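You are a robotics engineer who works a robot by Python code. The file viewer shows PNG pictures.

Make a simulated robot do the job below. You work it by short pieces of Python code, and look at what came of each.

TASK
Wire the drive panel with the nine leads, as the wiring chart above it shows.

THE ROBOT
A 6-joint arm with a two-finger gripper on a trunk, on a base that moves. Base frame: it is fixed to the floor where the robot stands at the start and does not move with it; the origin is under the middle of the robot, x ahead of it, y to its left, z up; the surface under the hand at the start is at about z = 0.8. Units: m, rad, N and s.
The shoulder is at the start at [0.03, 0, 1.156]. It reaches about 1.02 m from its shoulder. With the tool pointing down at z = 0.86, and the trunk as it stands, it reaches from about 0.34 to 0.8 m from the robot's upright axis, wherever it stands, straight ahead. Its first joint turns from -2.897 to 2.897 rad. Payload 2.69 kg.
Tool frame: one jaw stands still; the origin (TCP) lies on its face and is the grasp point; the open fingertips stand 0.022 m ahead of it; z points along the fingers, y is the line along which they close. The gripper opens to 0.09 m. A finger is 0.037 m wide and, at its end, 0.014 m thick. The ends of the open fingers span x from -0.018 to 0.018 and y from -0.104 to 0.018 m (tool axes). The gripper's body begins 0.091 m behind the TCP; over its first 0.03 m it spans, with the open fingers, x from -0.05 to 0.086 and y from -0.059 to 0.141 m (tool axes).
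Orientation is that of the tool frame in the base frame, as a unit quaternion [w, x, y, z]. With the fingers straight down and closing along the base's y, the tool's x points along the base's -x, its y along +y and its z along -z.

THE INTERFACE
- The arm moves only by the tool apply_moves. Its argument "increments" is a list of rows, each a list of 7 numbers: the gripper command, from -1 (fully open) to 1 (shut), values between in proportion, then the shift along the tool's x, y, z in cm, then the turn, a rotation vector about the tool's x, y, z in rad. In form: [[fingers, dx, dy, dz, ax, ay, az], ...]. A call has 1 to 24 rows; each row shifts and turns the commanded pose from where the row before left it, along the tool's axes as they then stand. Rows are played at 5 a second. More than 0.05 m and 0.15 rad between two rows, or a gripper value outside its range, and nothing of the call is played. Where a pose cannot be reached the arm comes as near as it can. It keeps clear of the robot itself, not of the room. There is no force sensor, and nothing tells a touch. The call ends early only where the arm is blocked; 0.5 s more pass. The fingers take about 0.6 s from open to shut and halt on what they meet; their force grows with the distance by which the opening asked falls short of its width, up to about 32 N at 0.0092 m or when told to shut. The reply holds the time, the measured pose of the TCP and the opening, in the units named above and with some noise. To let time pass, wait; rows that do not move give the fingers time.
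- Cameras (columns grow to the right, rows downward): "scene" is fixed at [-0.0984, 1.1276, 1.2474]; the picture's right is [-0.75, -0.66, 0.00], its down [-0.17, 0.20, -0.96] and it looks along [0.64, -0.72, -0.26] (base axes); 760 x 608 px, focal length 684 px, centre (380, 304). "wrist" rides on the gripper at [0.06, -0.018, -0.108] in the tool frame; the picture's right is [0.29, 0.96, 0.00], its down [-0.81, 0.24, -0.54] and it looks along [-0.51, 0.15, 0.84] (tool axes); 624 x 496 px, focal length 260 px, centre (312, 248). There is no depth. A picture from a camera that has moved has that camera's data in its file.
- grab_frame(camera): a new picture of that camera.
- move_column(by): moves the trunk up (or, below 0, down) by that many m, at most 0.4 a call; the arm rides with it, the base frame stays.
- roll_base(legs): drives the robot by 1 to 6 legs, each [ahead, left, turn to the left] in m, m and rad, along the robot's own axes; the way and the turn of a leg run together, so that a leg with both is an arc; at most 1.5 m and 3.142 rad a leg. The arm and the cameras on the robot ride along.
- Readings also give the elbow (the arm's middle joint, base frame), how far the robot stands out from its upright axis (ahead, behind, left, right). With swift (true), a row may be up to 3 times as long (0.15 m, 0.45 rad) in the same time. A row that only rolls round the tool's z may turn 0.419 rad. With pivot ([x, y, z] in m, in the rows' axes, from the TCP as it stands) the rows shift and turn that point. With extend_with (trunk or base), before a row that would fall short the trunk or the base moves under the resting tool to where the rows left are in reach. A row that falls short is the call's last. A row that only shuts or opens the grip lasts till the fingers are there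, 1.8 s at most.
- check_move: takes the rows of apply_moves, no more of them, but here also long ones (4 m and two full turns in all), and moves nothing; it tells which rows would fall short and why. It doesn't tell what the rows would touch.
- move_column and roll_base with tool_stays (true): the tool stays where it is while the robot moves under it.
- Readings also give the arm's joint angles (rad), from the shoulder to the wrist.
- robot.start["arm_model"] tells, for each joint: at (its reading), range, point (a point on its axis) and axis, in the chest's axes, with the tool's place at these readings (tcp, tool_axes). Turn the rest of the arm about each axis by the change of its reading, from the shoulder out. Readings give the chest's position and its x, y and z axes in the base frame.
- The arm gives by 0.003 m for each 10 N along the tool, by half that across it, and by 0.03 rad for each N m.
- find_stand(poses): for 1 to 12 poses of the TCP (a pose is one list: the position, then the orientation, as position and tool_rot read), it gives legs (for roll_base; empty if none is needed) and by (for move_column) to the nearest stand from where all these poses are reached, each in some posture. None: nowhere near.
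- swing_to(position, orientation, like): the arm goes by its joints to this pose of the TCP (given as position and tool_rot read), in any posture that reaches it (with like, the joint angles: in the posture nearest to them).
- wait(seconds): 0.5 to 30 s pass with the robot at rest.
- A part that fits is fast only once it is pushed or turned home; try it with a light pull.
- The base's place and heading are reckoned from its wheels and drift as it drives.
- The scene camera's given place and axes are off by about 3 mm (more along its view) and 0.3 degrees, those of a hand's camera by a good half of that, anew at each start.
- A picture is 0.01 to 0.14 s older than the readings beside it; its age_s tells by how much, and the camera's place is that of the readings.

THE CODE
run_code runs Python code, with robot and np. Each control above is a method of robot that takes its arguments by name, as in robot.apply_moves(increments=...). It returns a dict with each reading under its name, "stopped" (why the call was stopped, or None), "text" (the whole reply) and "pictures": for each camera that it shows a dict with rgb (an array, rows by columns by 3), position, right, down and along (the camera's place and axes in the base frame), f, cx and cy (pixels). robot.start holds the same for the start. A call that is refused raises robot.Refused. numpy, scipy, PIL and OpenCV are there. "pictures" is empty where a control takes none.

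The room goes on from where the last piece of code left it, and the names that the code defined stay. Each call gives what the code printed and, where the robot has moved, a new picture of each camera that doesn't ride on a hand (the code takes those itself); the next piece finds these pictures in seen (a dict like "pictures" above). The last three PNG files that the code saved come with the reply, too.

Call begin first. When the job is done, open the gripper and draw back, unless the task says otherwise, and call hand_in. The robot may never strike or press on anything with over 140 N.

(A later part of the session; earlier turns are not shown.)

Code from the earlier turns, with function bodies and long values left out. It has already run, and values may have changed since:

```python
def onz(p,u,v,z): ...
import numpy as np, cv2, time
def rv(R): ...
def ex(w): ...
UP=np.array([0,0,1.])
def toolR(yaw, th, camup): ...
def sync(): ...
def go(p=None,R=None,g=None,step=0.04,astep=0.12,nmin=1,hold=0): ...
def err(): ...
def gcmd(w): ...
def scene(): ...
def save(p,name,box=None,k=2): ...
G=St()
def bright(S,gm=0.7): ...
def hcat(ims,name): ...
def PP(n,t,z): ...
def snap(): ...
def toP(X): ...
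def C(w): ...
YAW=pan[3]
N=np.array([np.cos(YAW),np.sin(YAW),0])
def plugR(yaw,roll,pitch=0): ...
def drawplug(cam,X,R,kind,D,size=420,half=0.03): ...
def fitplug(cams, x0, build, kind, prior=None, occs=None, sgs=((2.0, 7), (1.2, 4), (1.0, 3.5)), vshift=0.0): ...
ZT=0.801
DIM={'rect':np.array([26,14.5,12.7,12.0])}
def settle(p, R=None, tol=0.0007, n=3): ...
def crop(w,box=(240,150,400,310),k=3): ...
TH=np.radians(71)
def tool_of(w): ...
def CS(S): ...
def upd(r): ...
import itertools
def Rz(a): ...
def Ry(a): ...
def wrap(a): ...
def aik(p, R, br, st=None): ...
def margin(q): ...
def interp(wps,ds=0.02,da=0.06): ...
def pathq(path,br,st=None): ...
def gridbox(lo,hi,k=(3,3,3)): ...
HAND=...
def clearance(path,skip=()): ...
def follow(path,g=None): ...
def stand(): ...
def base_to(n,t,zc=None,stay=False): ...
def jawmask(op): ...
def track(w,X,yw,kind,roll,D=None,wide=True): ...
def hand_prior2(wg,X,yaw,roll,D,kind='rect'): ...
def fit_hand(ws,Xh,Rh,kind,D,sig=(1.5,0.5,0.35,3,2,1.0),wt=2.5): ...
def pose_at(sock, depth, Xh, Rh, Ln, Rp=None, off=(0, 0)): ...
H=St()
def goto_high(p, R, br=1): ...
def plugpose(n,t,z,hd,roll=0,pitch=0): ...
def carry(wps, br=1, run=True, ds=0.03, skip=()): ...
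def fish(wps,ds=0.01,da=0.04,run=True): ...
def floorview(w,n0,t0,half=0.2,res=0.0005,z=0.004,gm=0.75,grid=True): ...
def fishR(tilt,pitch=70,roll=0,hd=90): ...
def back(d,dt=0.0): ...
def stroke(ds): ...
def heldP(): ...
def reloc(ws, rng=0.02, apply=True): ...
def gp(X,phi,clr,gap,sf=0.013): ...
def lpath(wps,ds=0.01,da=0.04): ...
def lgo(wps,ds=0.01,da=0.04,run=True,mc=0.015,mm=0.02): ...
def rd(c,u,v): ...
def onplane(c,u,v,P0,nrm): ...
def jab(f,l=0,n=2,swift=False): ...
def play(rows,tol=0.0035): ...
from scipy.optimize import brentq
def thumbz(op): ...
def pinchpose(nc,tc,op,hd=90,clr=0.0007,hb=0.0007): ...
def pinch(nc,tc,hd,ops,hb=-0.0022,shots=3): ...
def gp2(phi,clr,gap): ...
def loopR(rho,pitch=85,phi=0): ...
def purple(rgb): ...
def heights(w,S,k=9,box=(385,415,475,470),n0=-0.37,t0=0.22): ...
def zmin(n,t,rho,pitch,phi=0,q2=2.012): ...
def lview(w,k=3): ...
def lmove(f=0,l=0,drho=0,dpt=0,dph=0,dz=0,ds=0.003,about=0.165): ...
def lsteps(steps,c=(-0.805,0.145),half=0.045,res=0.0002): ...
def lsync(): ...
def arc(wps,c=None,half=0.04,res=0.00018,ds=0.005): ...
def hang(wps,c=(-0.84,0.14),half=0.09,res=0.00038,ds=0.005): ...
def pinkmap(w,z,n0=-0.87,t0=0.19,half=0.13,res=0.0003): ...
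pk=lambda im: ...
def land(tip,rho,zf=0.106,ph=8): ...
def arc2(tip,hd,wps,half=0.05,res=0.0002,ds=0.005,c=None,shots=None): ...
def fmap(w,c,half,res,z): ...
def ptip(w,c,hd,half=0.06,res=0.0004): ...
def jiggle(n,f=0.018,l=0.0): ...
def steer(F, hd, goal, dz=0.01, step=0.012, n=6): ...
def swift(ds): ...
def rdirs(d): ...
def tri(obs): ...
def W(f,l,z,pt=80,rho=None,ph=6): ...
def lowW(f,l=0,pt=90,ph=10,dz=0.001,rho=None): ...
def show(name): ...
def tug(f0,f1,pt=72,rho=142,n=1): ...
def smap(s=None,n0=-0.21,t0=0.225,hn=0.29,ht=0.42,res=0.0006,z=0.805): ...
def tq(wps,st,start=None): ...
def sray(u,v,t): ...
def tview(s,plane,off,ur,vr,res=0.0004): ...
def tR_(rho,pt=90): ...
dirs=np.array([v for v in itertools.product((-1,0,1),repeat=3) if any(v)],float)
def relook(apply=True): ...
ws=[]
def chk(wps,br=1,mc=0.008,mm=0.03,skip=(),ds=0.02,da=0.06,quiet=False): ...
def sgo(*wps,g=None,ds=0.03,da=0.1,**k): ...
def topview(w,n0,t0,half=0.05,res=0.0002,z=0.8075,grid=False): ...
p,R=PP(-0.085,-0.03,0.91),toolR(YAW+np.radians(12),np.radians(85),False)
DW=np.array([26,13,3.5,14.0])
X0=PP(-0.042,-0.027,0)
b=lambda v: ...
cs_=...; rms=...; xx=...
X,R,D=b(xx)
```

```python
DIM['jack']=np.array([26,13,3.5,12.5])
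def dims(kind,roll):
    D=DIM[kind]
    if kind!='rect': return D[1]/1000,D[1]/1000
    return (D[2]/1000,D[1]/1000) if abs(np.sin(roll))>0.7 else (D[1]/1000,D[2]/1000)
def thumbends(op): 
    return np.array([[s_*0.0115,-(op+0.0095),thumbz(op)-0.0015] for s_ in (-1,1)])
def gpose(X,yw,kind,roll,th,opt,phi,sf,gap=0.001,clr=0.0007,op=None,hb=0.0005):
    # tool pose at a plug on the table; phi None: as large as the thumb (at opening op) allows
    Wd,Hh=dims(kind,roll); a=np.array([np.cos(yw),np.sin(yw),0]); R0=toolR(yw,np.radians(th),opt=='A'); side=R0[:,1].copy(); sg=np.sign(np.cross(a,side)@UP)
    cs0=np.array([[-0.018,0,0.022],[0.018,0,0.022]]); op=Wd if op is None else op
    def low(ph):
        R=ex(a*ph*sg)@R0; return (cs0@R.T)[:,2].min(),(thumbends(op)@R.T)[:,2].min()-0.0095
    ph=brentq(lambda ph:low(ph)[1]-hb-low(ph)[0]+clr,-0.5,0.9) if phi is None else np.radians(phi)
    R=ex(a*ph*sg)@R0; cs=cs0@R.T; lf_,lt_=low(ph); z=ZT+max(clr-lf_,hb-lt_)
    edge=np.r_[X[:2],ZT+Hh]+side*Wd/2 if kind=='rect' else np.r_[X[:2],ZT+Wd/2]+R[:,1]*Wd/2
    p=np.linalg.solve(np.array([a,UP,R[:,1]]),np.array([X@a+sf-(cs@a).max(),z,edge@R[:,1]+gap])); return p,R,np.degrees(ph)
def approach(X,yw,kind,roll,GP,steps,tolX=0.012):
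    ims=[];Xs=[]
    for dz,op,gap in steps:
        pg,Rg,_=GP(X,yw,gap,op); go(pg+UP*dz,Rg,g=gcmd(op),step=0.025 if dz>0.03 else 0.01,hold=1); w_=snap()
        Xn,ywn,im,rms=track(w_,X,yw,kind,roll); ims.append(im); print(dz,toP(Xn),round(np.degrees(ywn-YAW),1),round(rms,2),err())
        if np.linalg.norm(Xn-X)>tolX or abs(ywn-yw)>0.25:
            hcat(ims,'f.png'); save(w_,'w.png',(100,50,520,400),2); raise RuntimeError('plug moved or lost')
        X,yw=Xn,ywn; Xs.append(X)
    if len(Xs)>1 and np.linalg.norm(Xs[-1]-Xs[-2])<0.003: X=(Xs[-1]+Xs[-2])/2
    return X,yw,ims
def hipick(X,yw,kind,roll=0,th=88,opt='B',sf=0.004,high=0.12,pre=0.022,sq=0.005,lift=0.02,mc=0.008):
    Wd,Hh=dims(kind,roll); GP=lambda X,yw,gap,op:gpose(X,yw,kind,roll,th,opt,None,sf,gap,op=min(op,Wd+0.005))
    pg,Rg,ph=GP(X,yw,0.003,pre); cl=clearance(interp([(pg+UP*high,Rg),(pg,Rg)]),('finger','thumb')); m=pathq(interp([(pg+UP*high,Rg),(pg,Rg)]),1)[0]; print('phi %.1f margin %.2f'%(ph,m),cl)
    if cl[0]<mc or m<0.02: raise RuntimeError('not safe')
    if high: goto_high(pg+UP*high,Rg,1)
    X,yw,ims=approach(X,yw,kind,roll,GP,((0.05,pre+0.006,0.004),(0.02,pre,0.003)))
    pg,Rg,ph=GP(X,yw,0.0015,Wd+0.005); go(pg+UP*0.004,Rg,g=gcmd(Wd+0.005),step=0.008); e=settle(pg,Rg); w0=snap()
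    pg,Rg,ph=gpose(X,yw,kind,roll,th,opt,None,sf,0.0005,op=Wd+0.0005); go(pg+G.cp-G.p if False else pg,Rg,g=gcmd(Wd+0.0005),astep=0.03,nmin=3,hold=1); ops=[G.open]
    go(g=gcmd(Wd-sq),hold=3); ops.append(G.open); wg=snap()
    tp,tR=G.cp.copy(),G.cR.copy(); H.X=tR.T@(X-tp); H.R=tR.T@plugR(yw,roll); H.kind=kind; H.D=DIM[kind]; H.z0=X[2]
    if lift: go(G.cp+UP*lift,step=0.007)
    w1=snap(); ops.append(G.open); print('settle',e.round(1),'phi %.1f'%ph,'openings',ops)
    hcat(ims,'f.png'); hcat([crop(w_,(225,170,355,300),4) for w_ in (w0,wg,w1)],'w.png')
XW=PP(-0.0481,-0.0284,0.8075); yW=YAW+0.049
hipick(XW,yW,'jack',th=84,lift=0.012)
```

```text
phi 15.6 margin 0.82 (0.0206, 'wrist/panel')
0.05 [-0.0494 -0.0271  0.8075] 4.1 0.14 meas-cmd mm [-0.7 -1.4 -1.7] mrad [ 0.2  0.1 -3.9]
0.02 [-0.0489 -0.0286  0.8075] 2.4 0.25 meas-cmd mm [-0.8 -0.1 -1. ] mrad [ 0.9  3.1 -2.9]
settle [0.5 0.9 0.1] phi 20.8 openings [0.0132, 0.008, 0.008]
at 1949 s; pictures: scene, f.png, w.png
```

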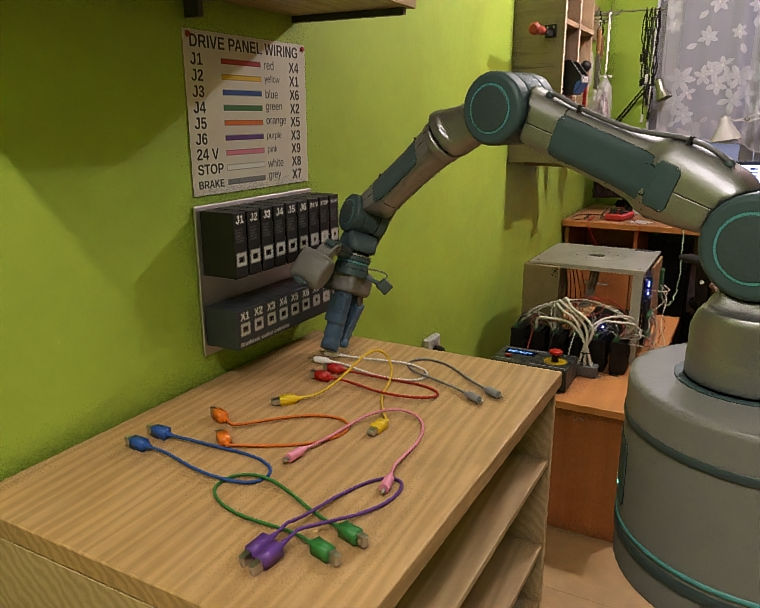

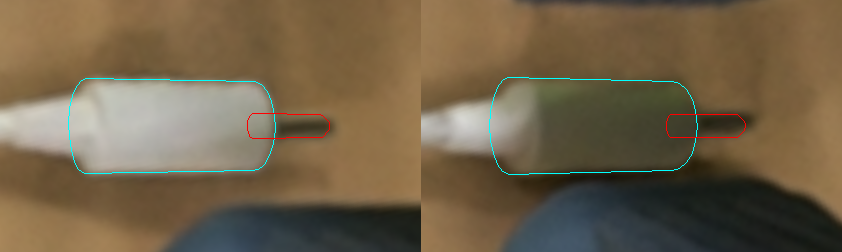

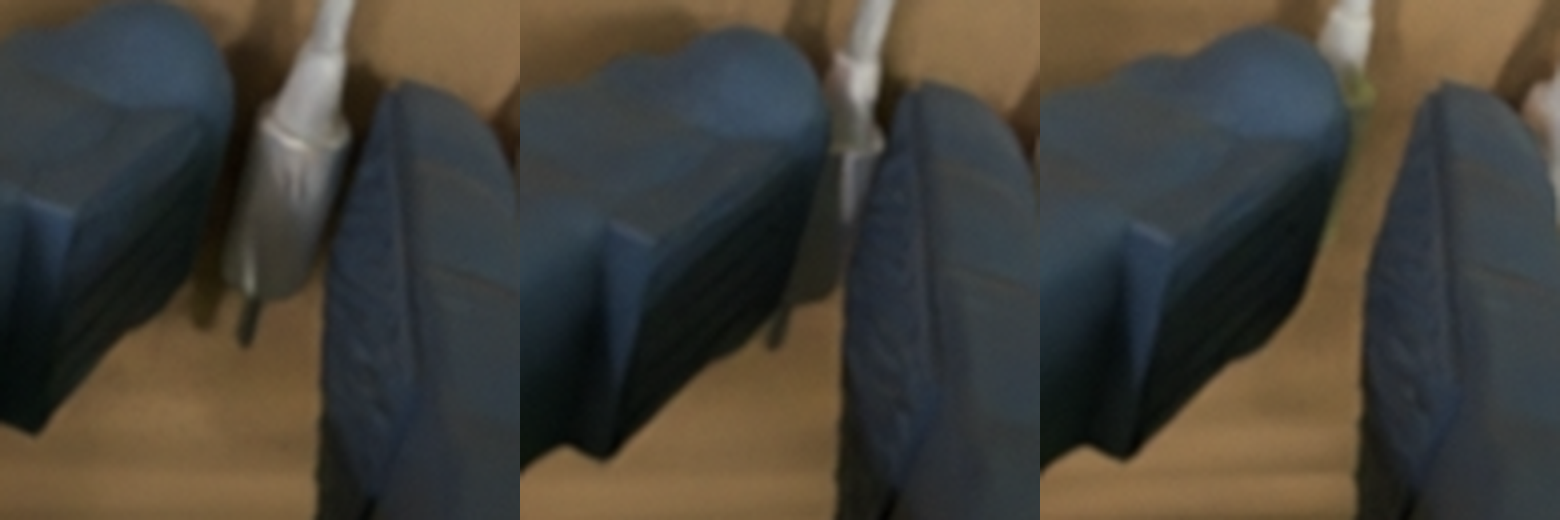

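```python
def hipick(X,yw,kind,roll=0,th=88,opt='B',sf=0.004,high=0.12,pre=0.022,lift=0.02,mc=0.008,hb=0.0,clr=0.0004,opl=None):
    Wd,Hh=dims(kind,roll); GP=lambda X,yw,gap,op:gpose(X,yw,kind,roll,th,opt,None,sf,gap,clr,min(op,Wd+0.005),hb)
    pg,Rg,ph=GP(X,yw,0.003,pre); path=interp([(pg+UP*max(high,0.05),Rg),(pg,Rg),GP(X,yw,0.001,0.009)[:2]]); cl=clearance(path,('finger','thumb')); m=pathq(path,1)[0]; print('phi %.1f margin %.2f'%(ph,m),cl)
    if cl[0]<mc or m<0.02: raise RuntimeError('not safe')
    if high: goto_high(pg+UP*high,Rg,1)
    X,yw,ims=approach(X,yw,kind,roll,GP,((0.05,pre+0.006,0.004),(0.02,pre,0.003)))
    pg,Rg,ph=GP(X,yw,0.0015,Wd+0.005); go(pg+UP*0.004,Rg,g=gcmd(Wd+0.005),step=0.008); e=settle(pg,Rg); w0=snap(); ops=[]
    opl=(Wd-0.0035 if kind!='rect' else Wd-0.001) if opl is None else opl
    for op in ((Wd+0.005+opl)/2,opl):
        pg,Rg,ph=GP(X,yw,0.0003,op); go(g=gcmd(op),hold=1); go(pg,Rg,astep=0.03,nmin=2); ops.append(G.open)
    go(g=1,hold=3); ops.append(G.open); wg=snap()
    tp,tR=G.cp.copy(),G.cR.copy(); H.X=tR.T@(X-tp); H.R=tR.T@plugR(yw,roll); H.kind=kind; H.D=DIM[kind]; H.z0=X[2]
    if lift: go(G.cp+UP*lift,step=0.007)
    w1=snap(); ops.append(G.open); print('settle',e.round(1),'phi %.1f'%ph,'openings',ops)
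    hcat(ims,'f.png'); hcat([crop(w_,(225,150,355,300),4) for w_ in (w0,wg,w1)],'w.png')
go(G.cp+UP*0.03,g=gcmd(0.028),hold=1); w=snap(); XW,yW,im,rms=track(w,XW,yW,'jack',0); print(toP(XW),yW-YAW,rms)
hipick(XW,yW,'jack',th=86,lift=0.012,high=0)
```

```text
[-0.0491 -0.0263  0.8075] 0.08159181793319986 0.2489299389287677
phi 15.7 margin 0.59 (0.0063, 'wrist/panel')
Traceback (most recent call last):
  File "code227", line 17, in <module>
    hipick(XW,yW,'jack',th=86,lift=0.012,high=0)
    ~~~~~~^^^^^^^^^^^^^^^^^^^^^^^^^^^^^^^^^^^^^^
  File "code227", line 4, in hipick
    if cl[0]<mc or m<0.02: raise RuntimeError('not safe')
                           ^^^^^^^^^^^^^^^^^^^^^^^^^^^^^^
RuntimeError: not safe
at 1950 s; pictures: scene
```

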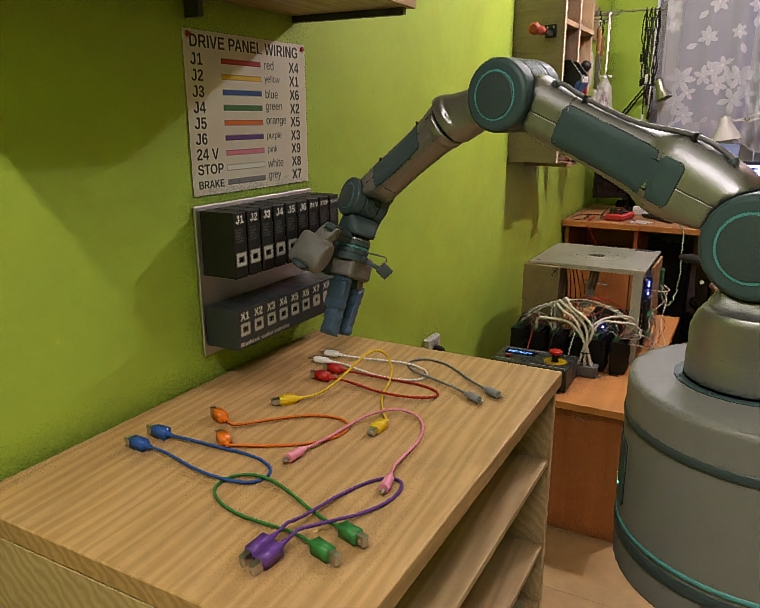

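```python
hipick(XW,yW,'jack',th=83,lift=0.012,high=0)
```

```text
phi 16.1 margin 0.81 (0.0198, 'wrist/panel')
0.05 [-0.0485 -0.0286  0.8075] 2.7 0.13 meas-cmd mm [ 0.2 -0.5  0.6] mrad [ 4.2 -0.5 -0.7]
0.02 [-0.0487 -0.0274  0.8075] 2.4 0.24 meas-cmd mm [-0.1  0.8 -0.2] mrad [2.8 3.7 3.4]
settle [-0.8  0.1  0.1] phi 27.5 openings [0.0138, 0.0103, 0.0062, 0.0062]
at 1960 s; pictures: scene, f.png, w.png
```

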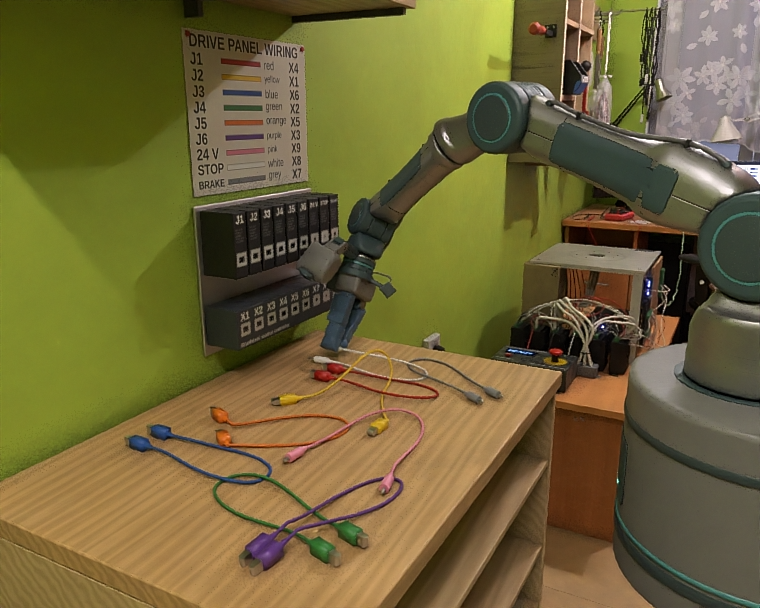

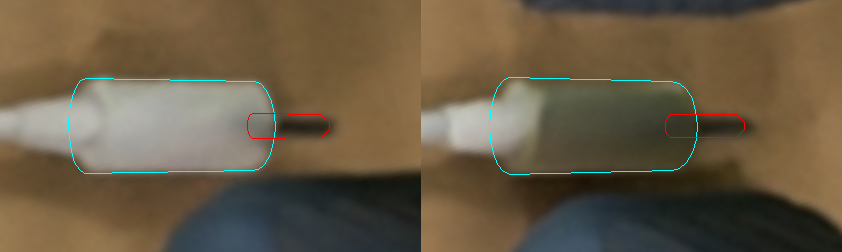

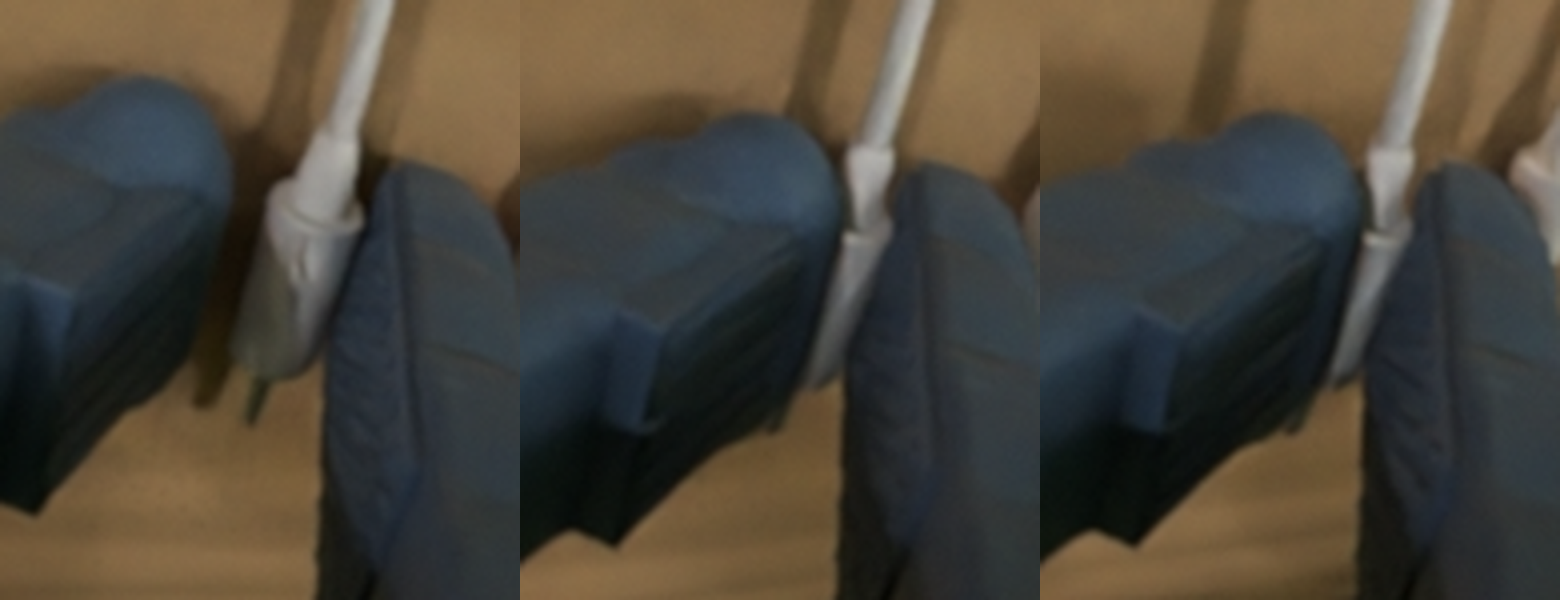

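```python
def hiplace(n,t,hd,roll=0,dz=0.0012,op=0.02,up=0.04):
    carry([(n,t,H.z0+0.012,hd,roll)],skip=('finger','thumb'),ds=0.02)
    p,R=plugpose(n,t,H.z0+dz,hd,roll); go(p,R,step=0.004)
    go(g=gcmd(0.012 if H.kind!='rect' else 0.0145),hold=3)
    # the thumb sinks as it opens in the leaning hand, so rise while opening
    go(G.cp+UP*0.004,g=gcmd(op-0.003),hold=1); go(G.cp+UP*0.008+G.cR[:,1]*0.002,g=gcmd(op),hold=1); go(G.cp+UP*up,g=gcmd(op+0.008),step=0.015)
    w=snap(); X,yw,im,rms=track(w,PP(n,t,H.z0),YAW+np.radians(hd),H.kind,np.radians(roll)); print('placed',toP(X),round(np.degrees(yw-YAW),1),round(rms,2)); im.save('f.png'); save(w,'w.png',(120,50,500,400),2.2)
    return X,yw
XW,yW=hiplace(-0.056,-0.068,3)
```

```text
margin 0.89 (0.0238, 'wrist/panel')
placed [-0.055  -0.0704  0.8075] -3.3 0.14
at 1965 s; pictures: scene, f.png, w.png
```

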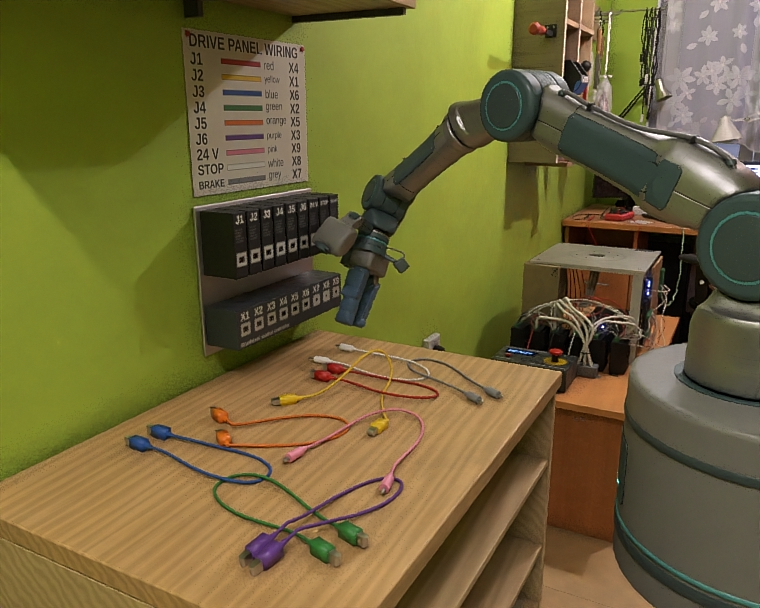

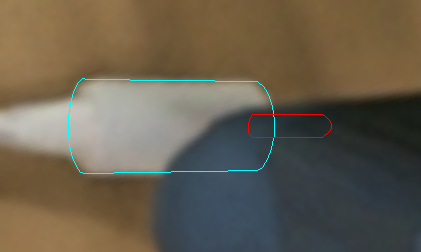

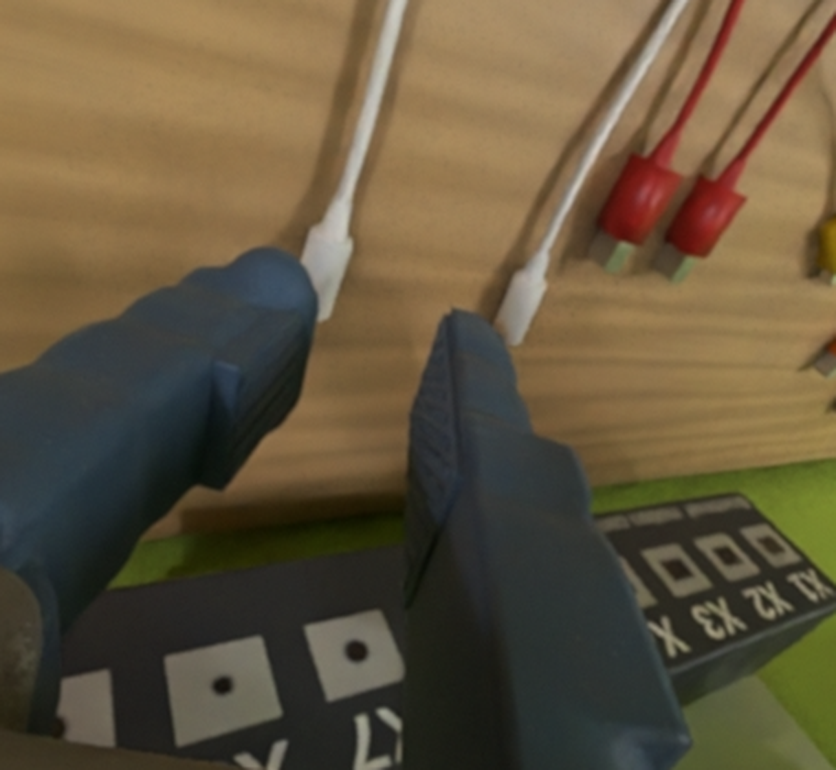

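```python
def afk(q,st=None):
    ch,cax=(G.chest,G.cax) if st is None else (PP(*st),Rz(YAW))
    b=-q[0]; a1=q[1]+0.0942; e=q[3]-0.2022; r=0.4075*np.sin(a1)+0.3766*np.sin(a1+e); z=0.4075*np.cos(a1)+0.3766*np.cos(a1+e)
    R=cax@Rz(b)@Ry(q[1]+q[3])@Rz(q[4])@Ry(q[5])@Rz(q[6]); return ch+cax@np.array([r*np.cos(b)+0.027,r*np.sin(b),z])+0.238*R[:,2],R
def jpath(q0,q1):
    n=int(np.ceil(max(np.abs(q1-q0).max()/0.07,1)))
    while True:
        P=[afk(q0+(q1-q0)*i/n) for i in range(n+1)]
        if all(np.linalg.norm(a[0]-b[0])<0.04 and np.linalg.norm(rv(a[1].T@b[1]))<0.125 for a,b in zip(P[:-1],P[1:])): return P
        n=int(n*1.25)+1
def goto(p,R,g=None,mc=0.03,zmin_=0.9):
    # free hand, high over the table: straight if possible, else by the joints, if need be through a raised, drawn-in posture
    path=interp([(G.cp,G.cR),(p,R)],0.04,0.12); ok=lambda P:clearance(P)[0]>min(mc,clearance(P[:1])[0]-1e-4,clearance(P[-1:])[0]-1e-4) and lowest(P)>min(zmin_,lowest(P[:1])-0.003,lowest(P[-1:])-0.003)
    if pathq(path,1)[0]>0.03 and ok(path): return follow(path,g)
    q0=aik(G.cp,G.cR,1); q1=aik(p,R,1)
    if margin(q1)<0.02: raise RuntimeError('out of reach')
    for lift,bk in ((0,0),(0.08,0.04),(0.15,0.08),(0.22,0.14)):
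        d=UP*lift-N*bk; qa=aik(G.cp+d,G.cR,1); qb=aik(p+d,R,1)
        if min(margin(qa),margin(qb))<0.02: continue
        path=interp([(G.cp,G.cR),(G.cp+d,G.cR)],0.04)+jpath(qa,qb)+interp([(p+d,R),(p,R)],0.04)
        if pathq(path,1)[0]>0.015 and ok(path): return follow(path,g)
    raise RuntimeError('no path')
def lowest(P): return min((p+v@R.T)[:,2].min() for p,R in P for v in HAND.values())
pg,Rg,ph=gpose(XW,yW,'jack',0,12,'A',0,0.0032); Xh=Rg.T@(XW-pg); Rh=Rg.T@plugR(yW,0); print(Xh*1000,clearance([(pg,Rg)],('finger','thumb')))
pi_,Ri=pose_at('X8',0,Xh,Rh,12.5); path=interp([(pg+UP*0.16-N*0.05,Rg),(pg,Rg),(pi_-N*0.03,Ri),(pi_+N*0.012,Ri)])
for st in [(-0.785,t_,z_) for t_ in (0.1,0.16,0.22,0.3) for z_ in (0.97,1.1,1.2)]:
    m,qs=pathq(path,1,st); print(st,round(m,2),qs[-1].round(2) if qs[-1] is not None else None)
print(afk(aik(G.cp,G.cR,1))[0]-G.cp)
```

```text
[-11.4359  -7.5     24.9853] (0.0078, 'wrist/table')
(-0.785, 0.1, 0.97) 0.05 [0.41 0.74 0.   1.8  2.59 0.82 0.31]
(-0.785, 0.1, 1.1) 0.02 [0.41 1.   0.   1.74 2.66 0.99 0.19]
(-0.785, 0.1, 1.2) 0.02 [0.41 1.22 0.   1.61 2.69 1.08 0.14]
(-0.785, 0.16, 0.97) 0.19 [0.5  0.78 0.   1.7  2.44 0.81 0.42]
(-0.785, 0.16, 1.1) 0.15 [0.5  1.03 0.   1.64 2.53 0.96 0.27]
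(-0.785, 0.16, 1.2) 0.14 [0.5  1.25 0.   1.51 2.56 1.03 0.21]
(-0.785, 0.22, 0.97) 0.32 [0.59 0.83 0.   1.58 2.29 0.8  0.54]
(-0.785, 0.22, 1.1) 0.27 [0.59 1.08 0.   1.52 2.39 0.93 0.37]
(-0.785, 0.22, 1.2) 0.26 [0.59 1.29 0.   1.39 2.43 0.99 0.3 ]
(-0.785, 0.3, 0.97) 0.5 [0.69 0.93 0.   1.38 2.09 0.8  0.72]
(-0.785, 0.3, 1.1) 0.44 [0.69 1.16 0.   1.31 2.21 0.89 0.54]
(-0.785, 0.3, 1.2) 0.43 [0.69 1.37 0.   1.17 2.25 0.93 0.47]
[-0.0001 -0.     -0.    ]
at 1965 s; pictures: none, as the robot has not moved
```

```python
def lowapp(X,yw,kind,roll=0,th=17,phi=0,sf=0.003,high=0.14,pre=0.028,mc=0.003,clr=0.0005,bk=0.03):
    Wd,Hh=dims(kind,roll); GP=lambda X,yw,gap,op=None:gpose(X,yw,kind,roll,th,'A',phi,sf,gap,clr,Wd,0.0003)
    pg,Rg,_=GP(X,yw,0.004); path=interp([(pg+UP*max(high,0.05)-N*bk*(high>0),Rg),(pg+UP*0.05,Rg),(pg,Rg)]); cl=clearance(path,('finger','thumb')); m=pathq(path,1)[0]; print('margin %.2f'%m,cl)
    if cl[0]<mc or m<0.02: raise RuntimeError('not safe')
    if high: goto(pg+UP*high-N*bk,Rg,g=gcmd(pre+0.005))
    X,yw,ims=approach(X,yw,kind,roll,GP,((0.05,pre+0.005,0.004),(0.02,pre,0.004),(0.008,Wd+0.009,0.002)))
    pg,Rg,_=GP(X,yw,0.001); go(pg+UP*0.003,Rg,g=gcmd(Wd+0.005),step=0.005); e=settle(pg,Rg); w0=snap()
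    X,yw,im,rms=track(w0,X,yw,kind,roll,wide=False); ims.append(im); hcat(ims,'f.png')
    tp,tR=tool_of(w0); a=plugR(yw,0)[:,0]; sfa=(tp+tR@[0.018,0,0.022]-X)@a; print('settle',e.round(1),'sf %.1f'%(sfa*1000),'yaw err %.1f'%np.degrees(wrap(yw-np.arctan2(Rg[1,2],Rg[0,2]))))
    H.pre=(w0,X,yw,roll,kind); save(w0,'w.png',(150,100,450,350),3)
def lowclose(lift=0.03):
    w0,X,yw,roll,kind=H.pre; D=DIM[kind]; Wd,Hh=dims(kind,roll); ops=[]
    for ww in (Wd-0.003,0): go(g=gcmd(ww),hold=3); ops.append(G.open)
    wg=snap(); Xh0,Rh0=hand_prior2(w0,X,yw,roll,D,kind)
    go(G.cp+UP*lift,step=0.008); w1=snap(); ops.append(G.open); print('openings',ops)
    Xh,Rh,x,im=fit_hand([w1],Xh0,Rh0,kind,D); print('in hand',x.round(1),(Xh*1000).round(1))
    hcat([crop(w_,(250,180,350,290),4) for w_ in (w0,wg,w1)]+im,'w.png')
    H.X0=Xh0;H.R0=Rh0;H.X=Xh;H.R=Rh;H.kind=kind;H.D=D;H.w1=w1
goto(PP(-0.25,-0.02,1.0),toolR(YAW,np.radians(85),False))
base_to(-0.785,0.2,1.05); relook()
lowapp(XW,yW,'jack',th=12,sf=0.0032); save(scene(),'s.png',(280,260,520,440),4)
```

```text
drift mm [-1.1 -0. ] mrad -0.4 [24] [-0.  -0.  -1.1 -0.9 -1.2 -0. ]
margin 0.25 (0.0076, 'wrist/table')
0.05 [-0.056  -0.0722  0.8075] -3.8 0.21 meas-cmd mm [-0.7 -0.1 -2.3] mrad [0.3 3.8 1.5]
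0.02 [-0.0559 -0.0698  0.8075] -2.1 0.21 meas-cmd mm [ 0.2 -0.1 -2.5] mrad [-4.4  1.8  3.9]
0.008 [-0.0573 -0.0709  0.8075] -6.2 0.15 meas-cmd mm [ 0.2  0.1 -0.2] mrad [1.5 2.6 4.1]
settle [-0.1 -1.3  0.5] sf 7.6 yaw err -11.6
at 1985 s; pictures: scene, f.png, w.png, s.png
```

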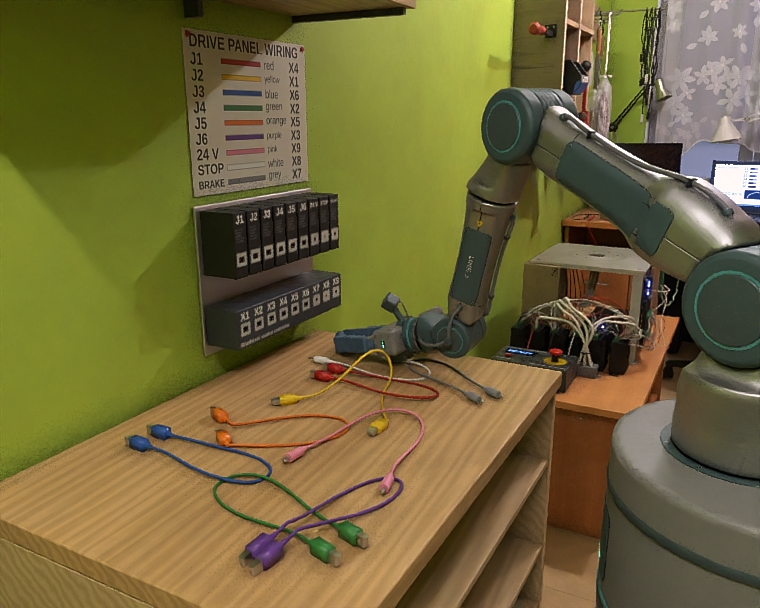

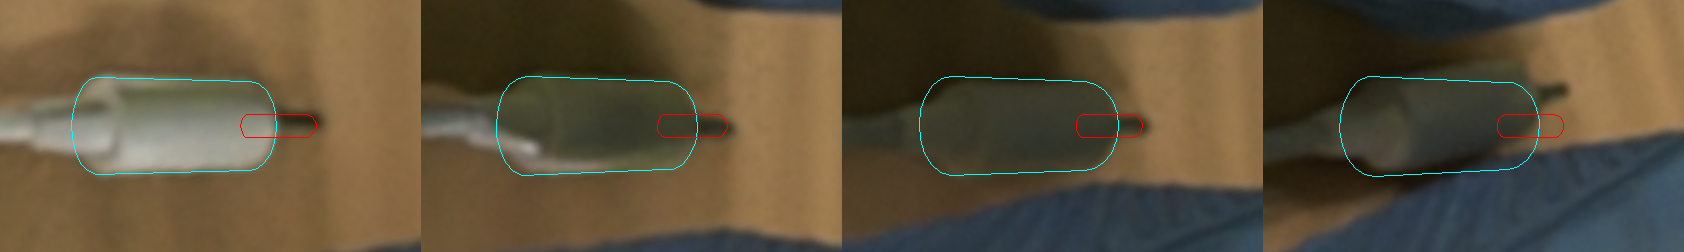

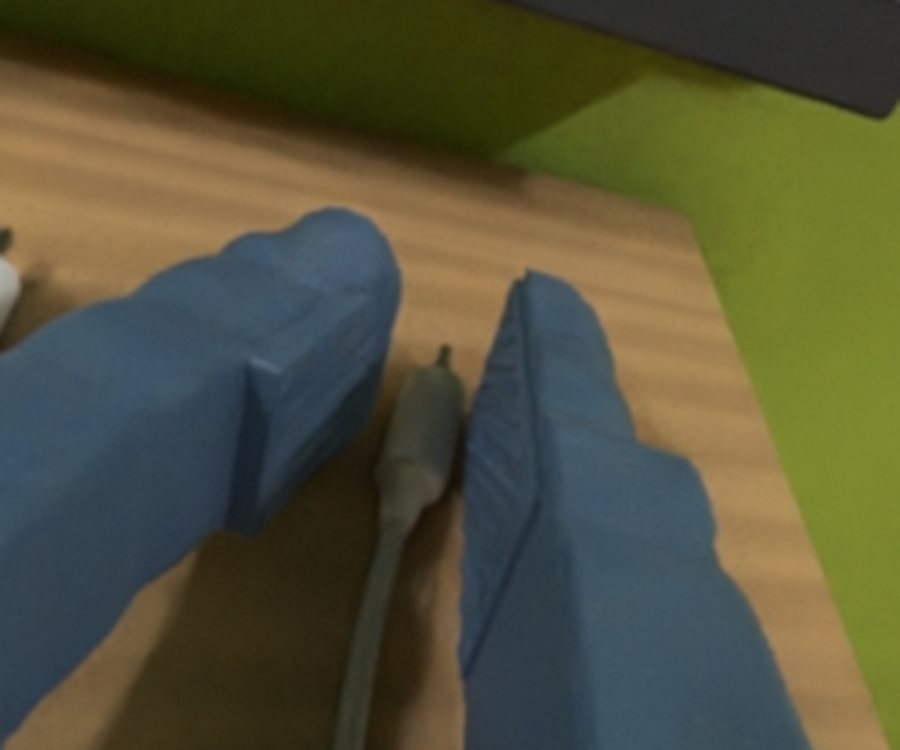

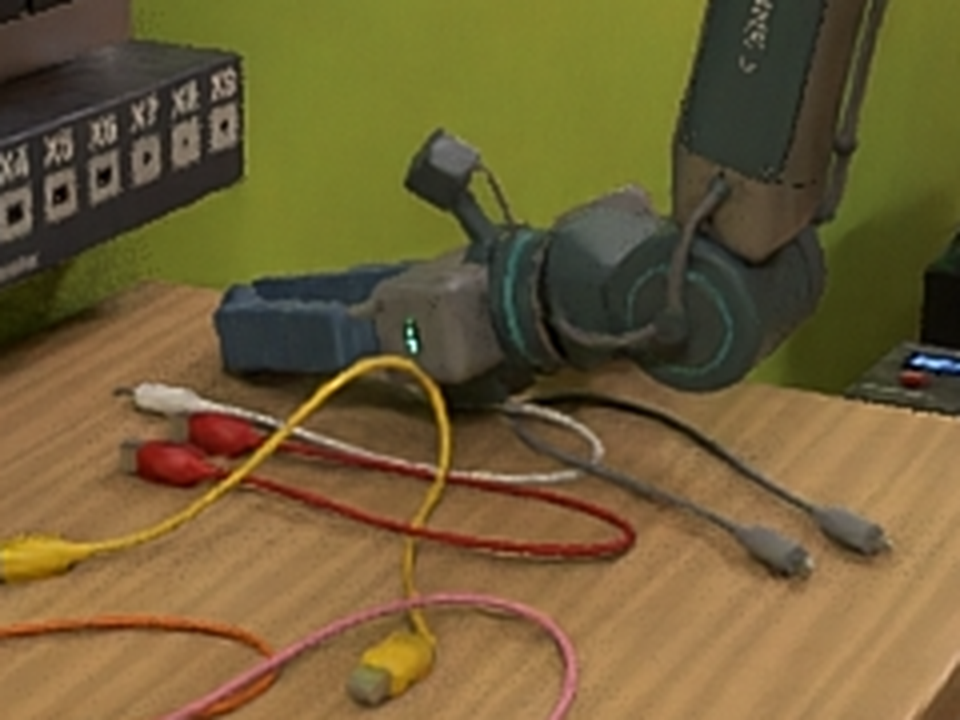

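```python
w0=H.pre[0]; tipP=onz(C(w0),298.3,215.3,ZT+0.0065); ywt=np.arctan2(G.cR[1,2],G.cR[0,2]); a_=plugR(ywt,0)[:,0]; Xs=tipP-a_*0.0125; print(toP(Xs))
tp,tR=tool_of(w0); print('sf',(tp+tR@[0.018,0,0.022]-Xs)@a_*1000, tR.T@(Xs-tp)*1000)
Xs=(Xs+PP(-0.0566,-0.0704,0.8075))/2
H.pre=(w0,Xs,ywt,0,'jack'); lowclose(); print(H.X0*1000)
```

```text
[-0.0561 -0.0721  0.8075]
sf 3.8613832425198678 [-12.2441  -6.4727  25.265 ]
OFF meas-cmd mm [1.3 0.3 9.1] mrad [-5.6 -4.2  2.4] clock: 1987.9
position: [0.7913, 0.1857, 0.8297]
tool_rot: [-0.027, 0.775, 0.038, 0.63]
opening: 0.0001
joint angles: [0.496, 1.028, 0.0, 1.834, 2.704, 1.112, 0.113]
elbow: [0.4236, 0.2059, 1.2302]
joints allow a turn about the tool's z of: [2.793, -2.967]
trunk travel left (down, up): [-0.121, 0.41
Traceback (most recent call last):
  File "code232", line 4, in <module>
    H.pre=(w0,Xs,ywt,0,'jack'); lowclose(); print(H.X0*1000)
                                ~~~~~~~~^^
  File "code231", line 13, in lowclose
    for ww in (Wd-0.003,0): go(g=gcmd(ww),hold=3); ops.append(G.open)
                            ~~^^^^^^^^^^^^^^^^^^^
RuntimeError: off course
at 1988 s; pictures: scene
```

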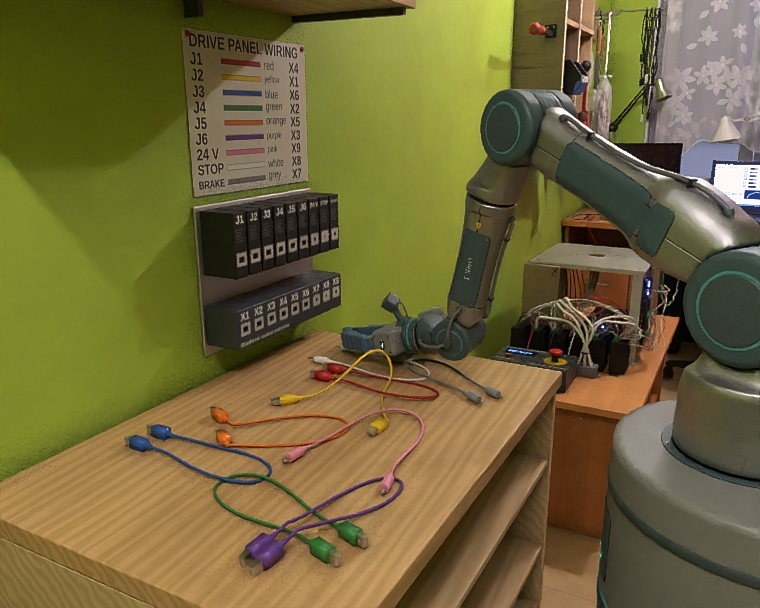

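```python
w1=snap(); G.push=True; go(g=gcmd(0.02),hold=4); print(err()); sync(); G.push=False; w2=snap()
hcat([crop(bright(x),(220,150,380,310),4) for x in (w0,w1,w2)],'w.png'); print(toP(G.p),G.open)
```

```text
meas-cmd mm [ 0.  -1.1 -5.1] mrad [-0.2 36.9 -3.3]
[-0.0797 -0.0739  0.8246] 0.0199
at 1989 s; pictures: scene, w.png
```

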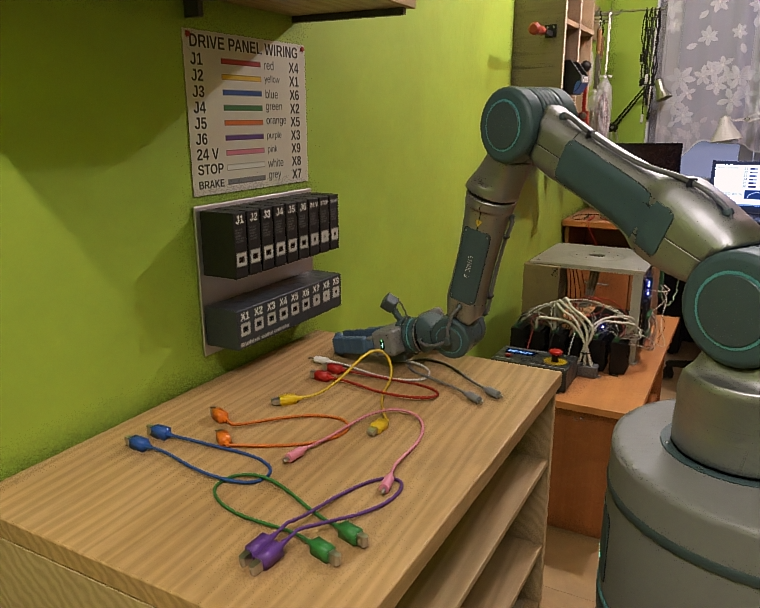

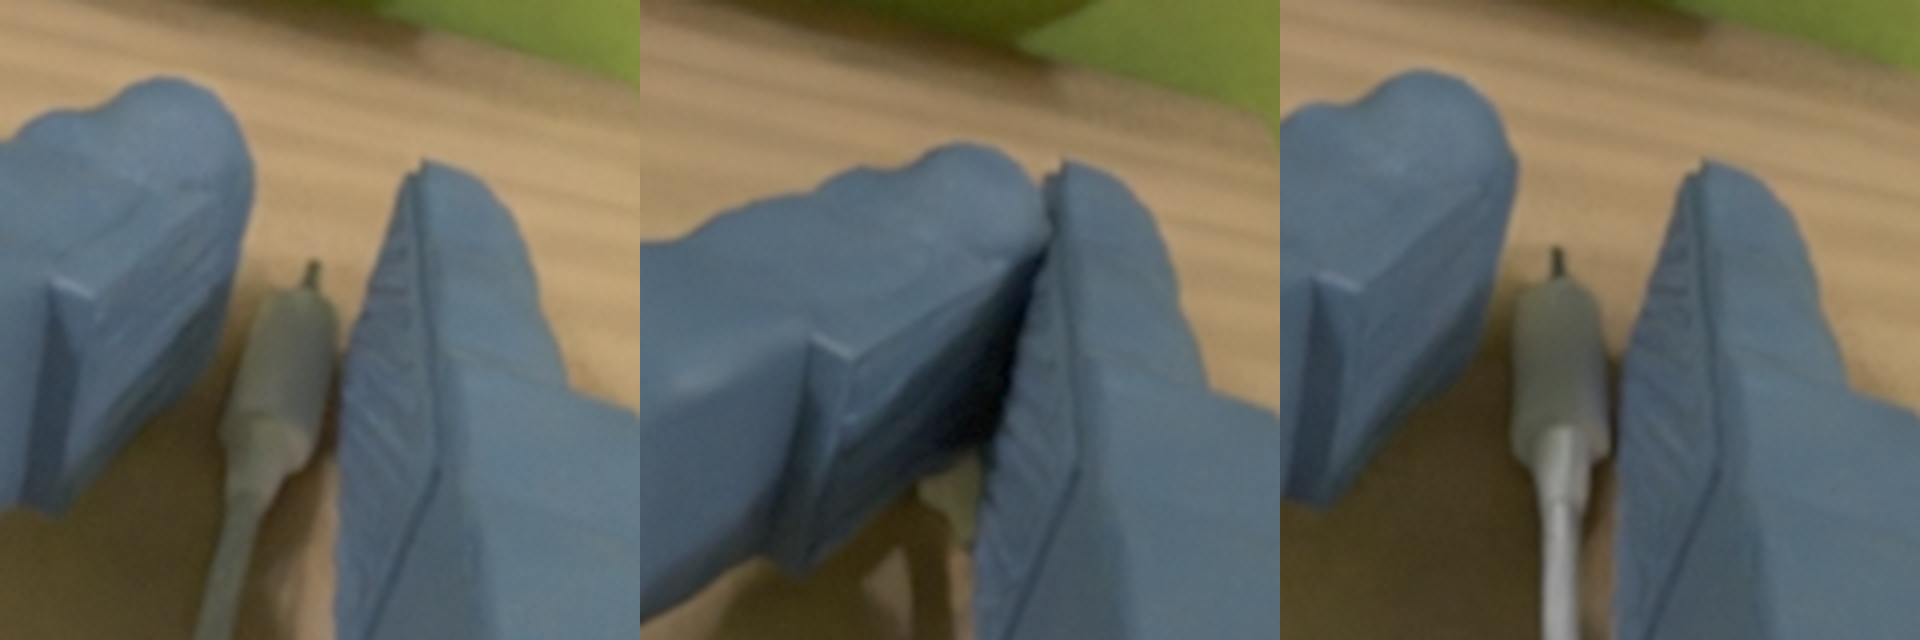

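```python
def meanp(k=4):
    P=[];O=[]
    for i in range(k): upd(robot.apply_moves(increments=[[G.g,0,0,0,0,0,0]])); P.append(G.p.copy()); O.append(G.open)
    return np.mean(P,0),np.mean(O)
go(G.cp+UP*0.035,g=gcmd(0.03),step=0.012); w=snap(); XW,yW,im,rms=track(w,PP(-0.056,-0.069,0.8075),YAW+0.08,'jack',0); print(toP(XW),np.degrees(yW-YAW),rms)
GP=lambda X,yw,gap,op=None:gpose(X,yw,'jack',0,12,'A',0,0.0045,gap,0.0005,0.013,0.0003)
XW,yW,ims=approach(XW,yW,'jack',0,GP,((0.04,0.03,0.004),(0.022,0.028,0.004))); hcat([im]+ims,'f.png')
pg,Rg,_=GP(XW,yW,0.001); go(pg+UP*0.008,Rg,g=gcmd(0.02),step=0.008); go(pg+UP*0.002,step=0.003)
for dz in (0.001,0,-0.001,-0.002,-0.003):
    go(pg+UP*dz,step=0.002); p,o=meanp(3); print(dz,((p-pg)*1000).round(1),(rv(G.R@G.cR.T)*1000).round(0))
go(pg); w0=snap(); save(w0,'w.png',(200,130,400,330),4); save(scene(),'s.png',(310,300,400,380),9)
```

```text
[-0.057  -0.0693  0.8075] -2.4677889982864984 0.23965018197241125
0.04 [-0.0586 -0.0683  0.8075] -2.5 0.25 meas-cmd mm [-3.4  1.6 -5.5] mrad [  5.1 -27.1   0.9]
0.022 [-0.0587 -0.0676  0.8075] -1.0 0.17 meas-cmd mm [-2.   0.5 -4.4] mrad [  7.2 -29.7   5.6]
0.001 [-0.1  0.   1.8] [-3. 15. -4.]
0 [-1.5  1.1  1.4] [-6. 19. -4.]
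-0.001 [-1.5  1.   1.3] [-5. 19. -5.]
-0.002 [0.3 0.1 0.5] [-7. 23. -4.]
-0.003 [ 0.3 -0.1  0.3] [-6. 25. -5.]
at 2001 s; pictures: scene, f.png, w.png, s.png
```

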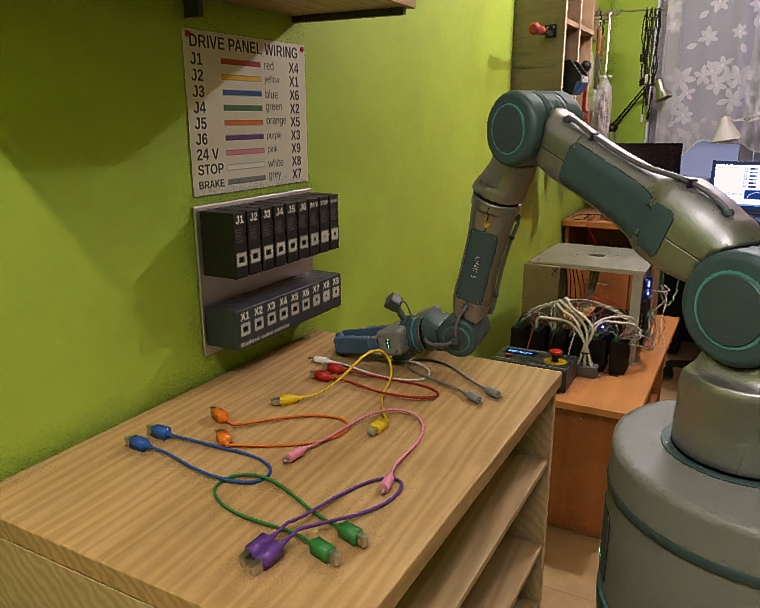

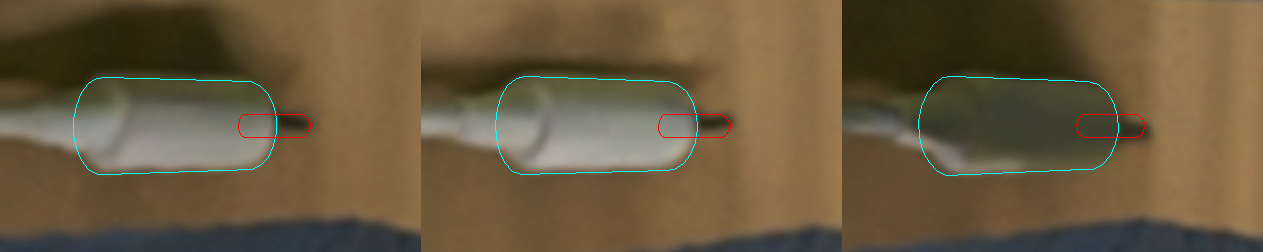

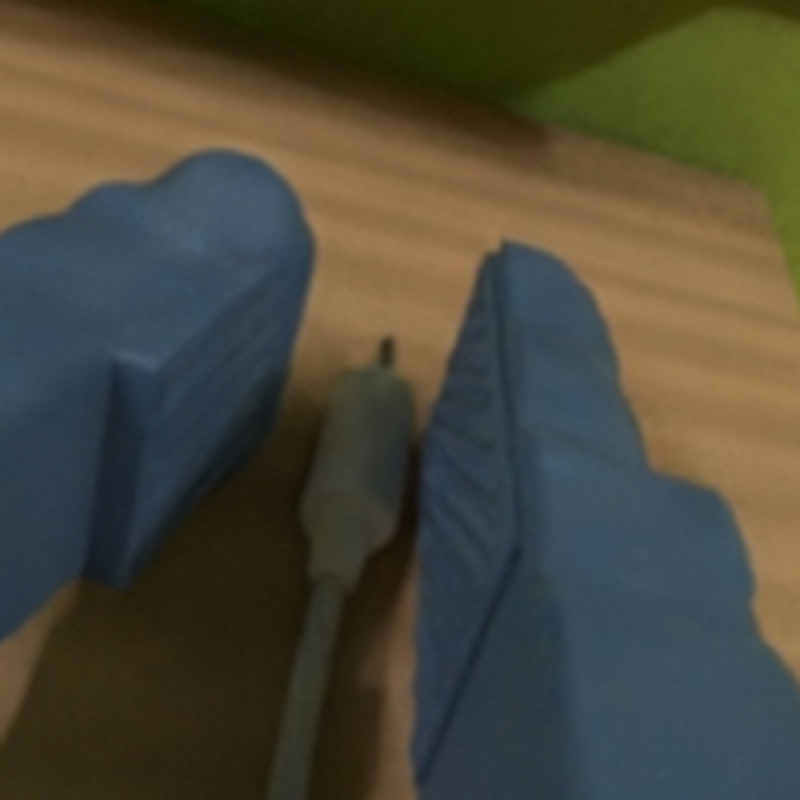

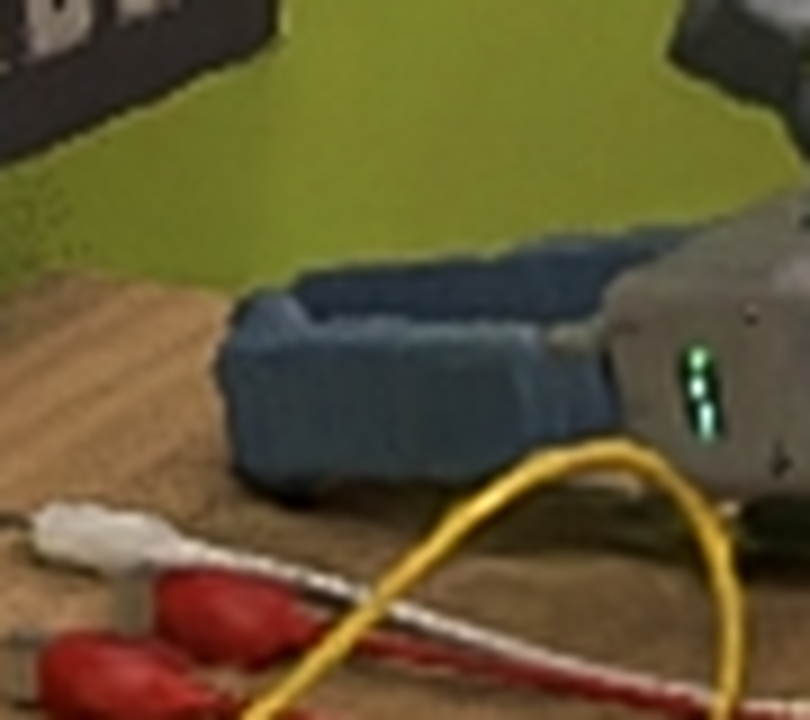

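```python
def fsync(k=5):
    P=[];Rs=[]
    for i in range(k): upd(robot.apply_moves(increments=[[G.g,0,0,0,0,0,0]])); P.append(G.p.copy()); Rs.append(rv(G.cR.T@G.R))
    d=np.mean(P,0)-G.cp; G.cp=G.cp+d; G.cR=G.cR@ex(np.mean(Rs,0)); print('resync',(d*1000).round(1),(np.mean(Rs,0)*1000).round(1))
G.push=True; go(G.cp+UP*0.05,g=gcmd(0.03),step=0.015); fsync(); G.push=False
go(G.cp+UP*0.08); s=scene(); save(s,'s.png',(300,310,520,430),5.5); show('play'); print(G.r['text'])
```

```text
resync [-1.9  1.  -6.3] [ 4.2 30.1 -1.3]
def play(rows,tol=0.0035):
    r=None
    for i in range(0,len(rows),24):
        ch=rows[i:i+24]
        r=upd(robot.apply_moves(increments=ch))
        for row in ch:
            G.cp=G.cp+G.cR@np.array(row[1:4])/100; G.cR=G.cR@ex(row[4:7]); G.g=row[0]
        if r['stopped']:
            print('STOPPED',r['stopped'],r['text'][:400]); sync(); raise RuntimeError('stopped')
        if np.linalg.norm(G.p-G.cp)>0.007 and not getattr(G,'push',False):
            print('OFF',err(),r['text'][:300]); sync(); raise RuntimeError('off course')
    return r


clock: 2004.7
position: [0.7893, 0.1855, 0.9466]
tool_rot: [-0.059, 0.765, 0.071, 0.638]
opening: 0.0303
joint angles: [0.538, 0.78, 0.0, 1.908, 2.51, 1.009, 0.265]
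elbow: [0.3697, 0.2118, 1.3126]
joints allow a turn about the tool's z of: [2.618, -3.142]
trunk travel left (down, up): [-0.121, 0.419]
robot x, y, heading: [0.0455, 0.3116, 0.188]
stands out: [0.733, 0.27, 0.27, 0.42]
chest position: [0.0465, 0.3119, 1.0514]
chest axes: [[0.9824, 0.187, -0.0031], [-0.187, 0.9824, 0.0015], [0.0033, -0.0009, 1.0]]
at 2005 s; pictures: scene, s.png
```

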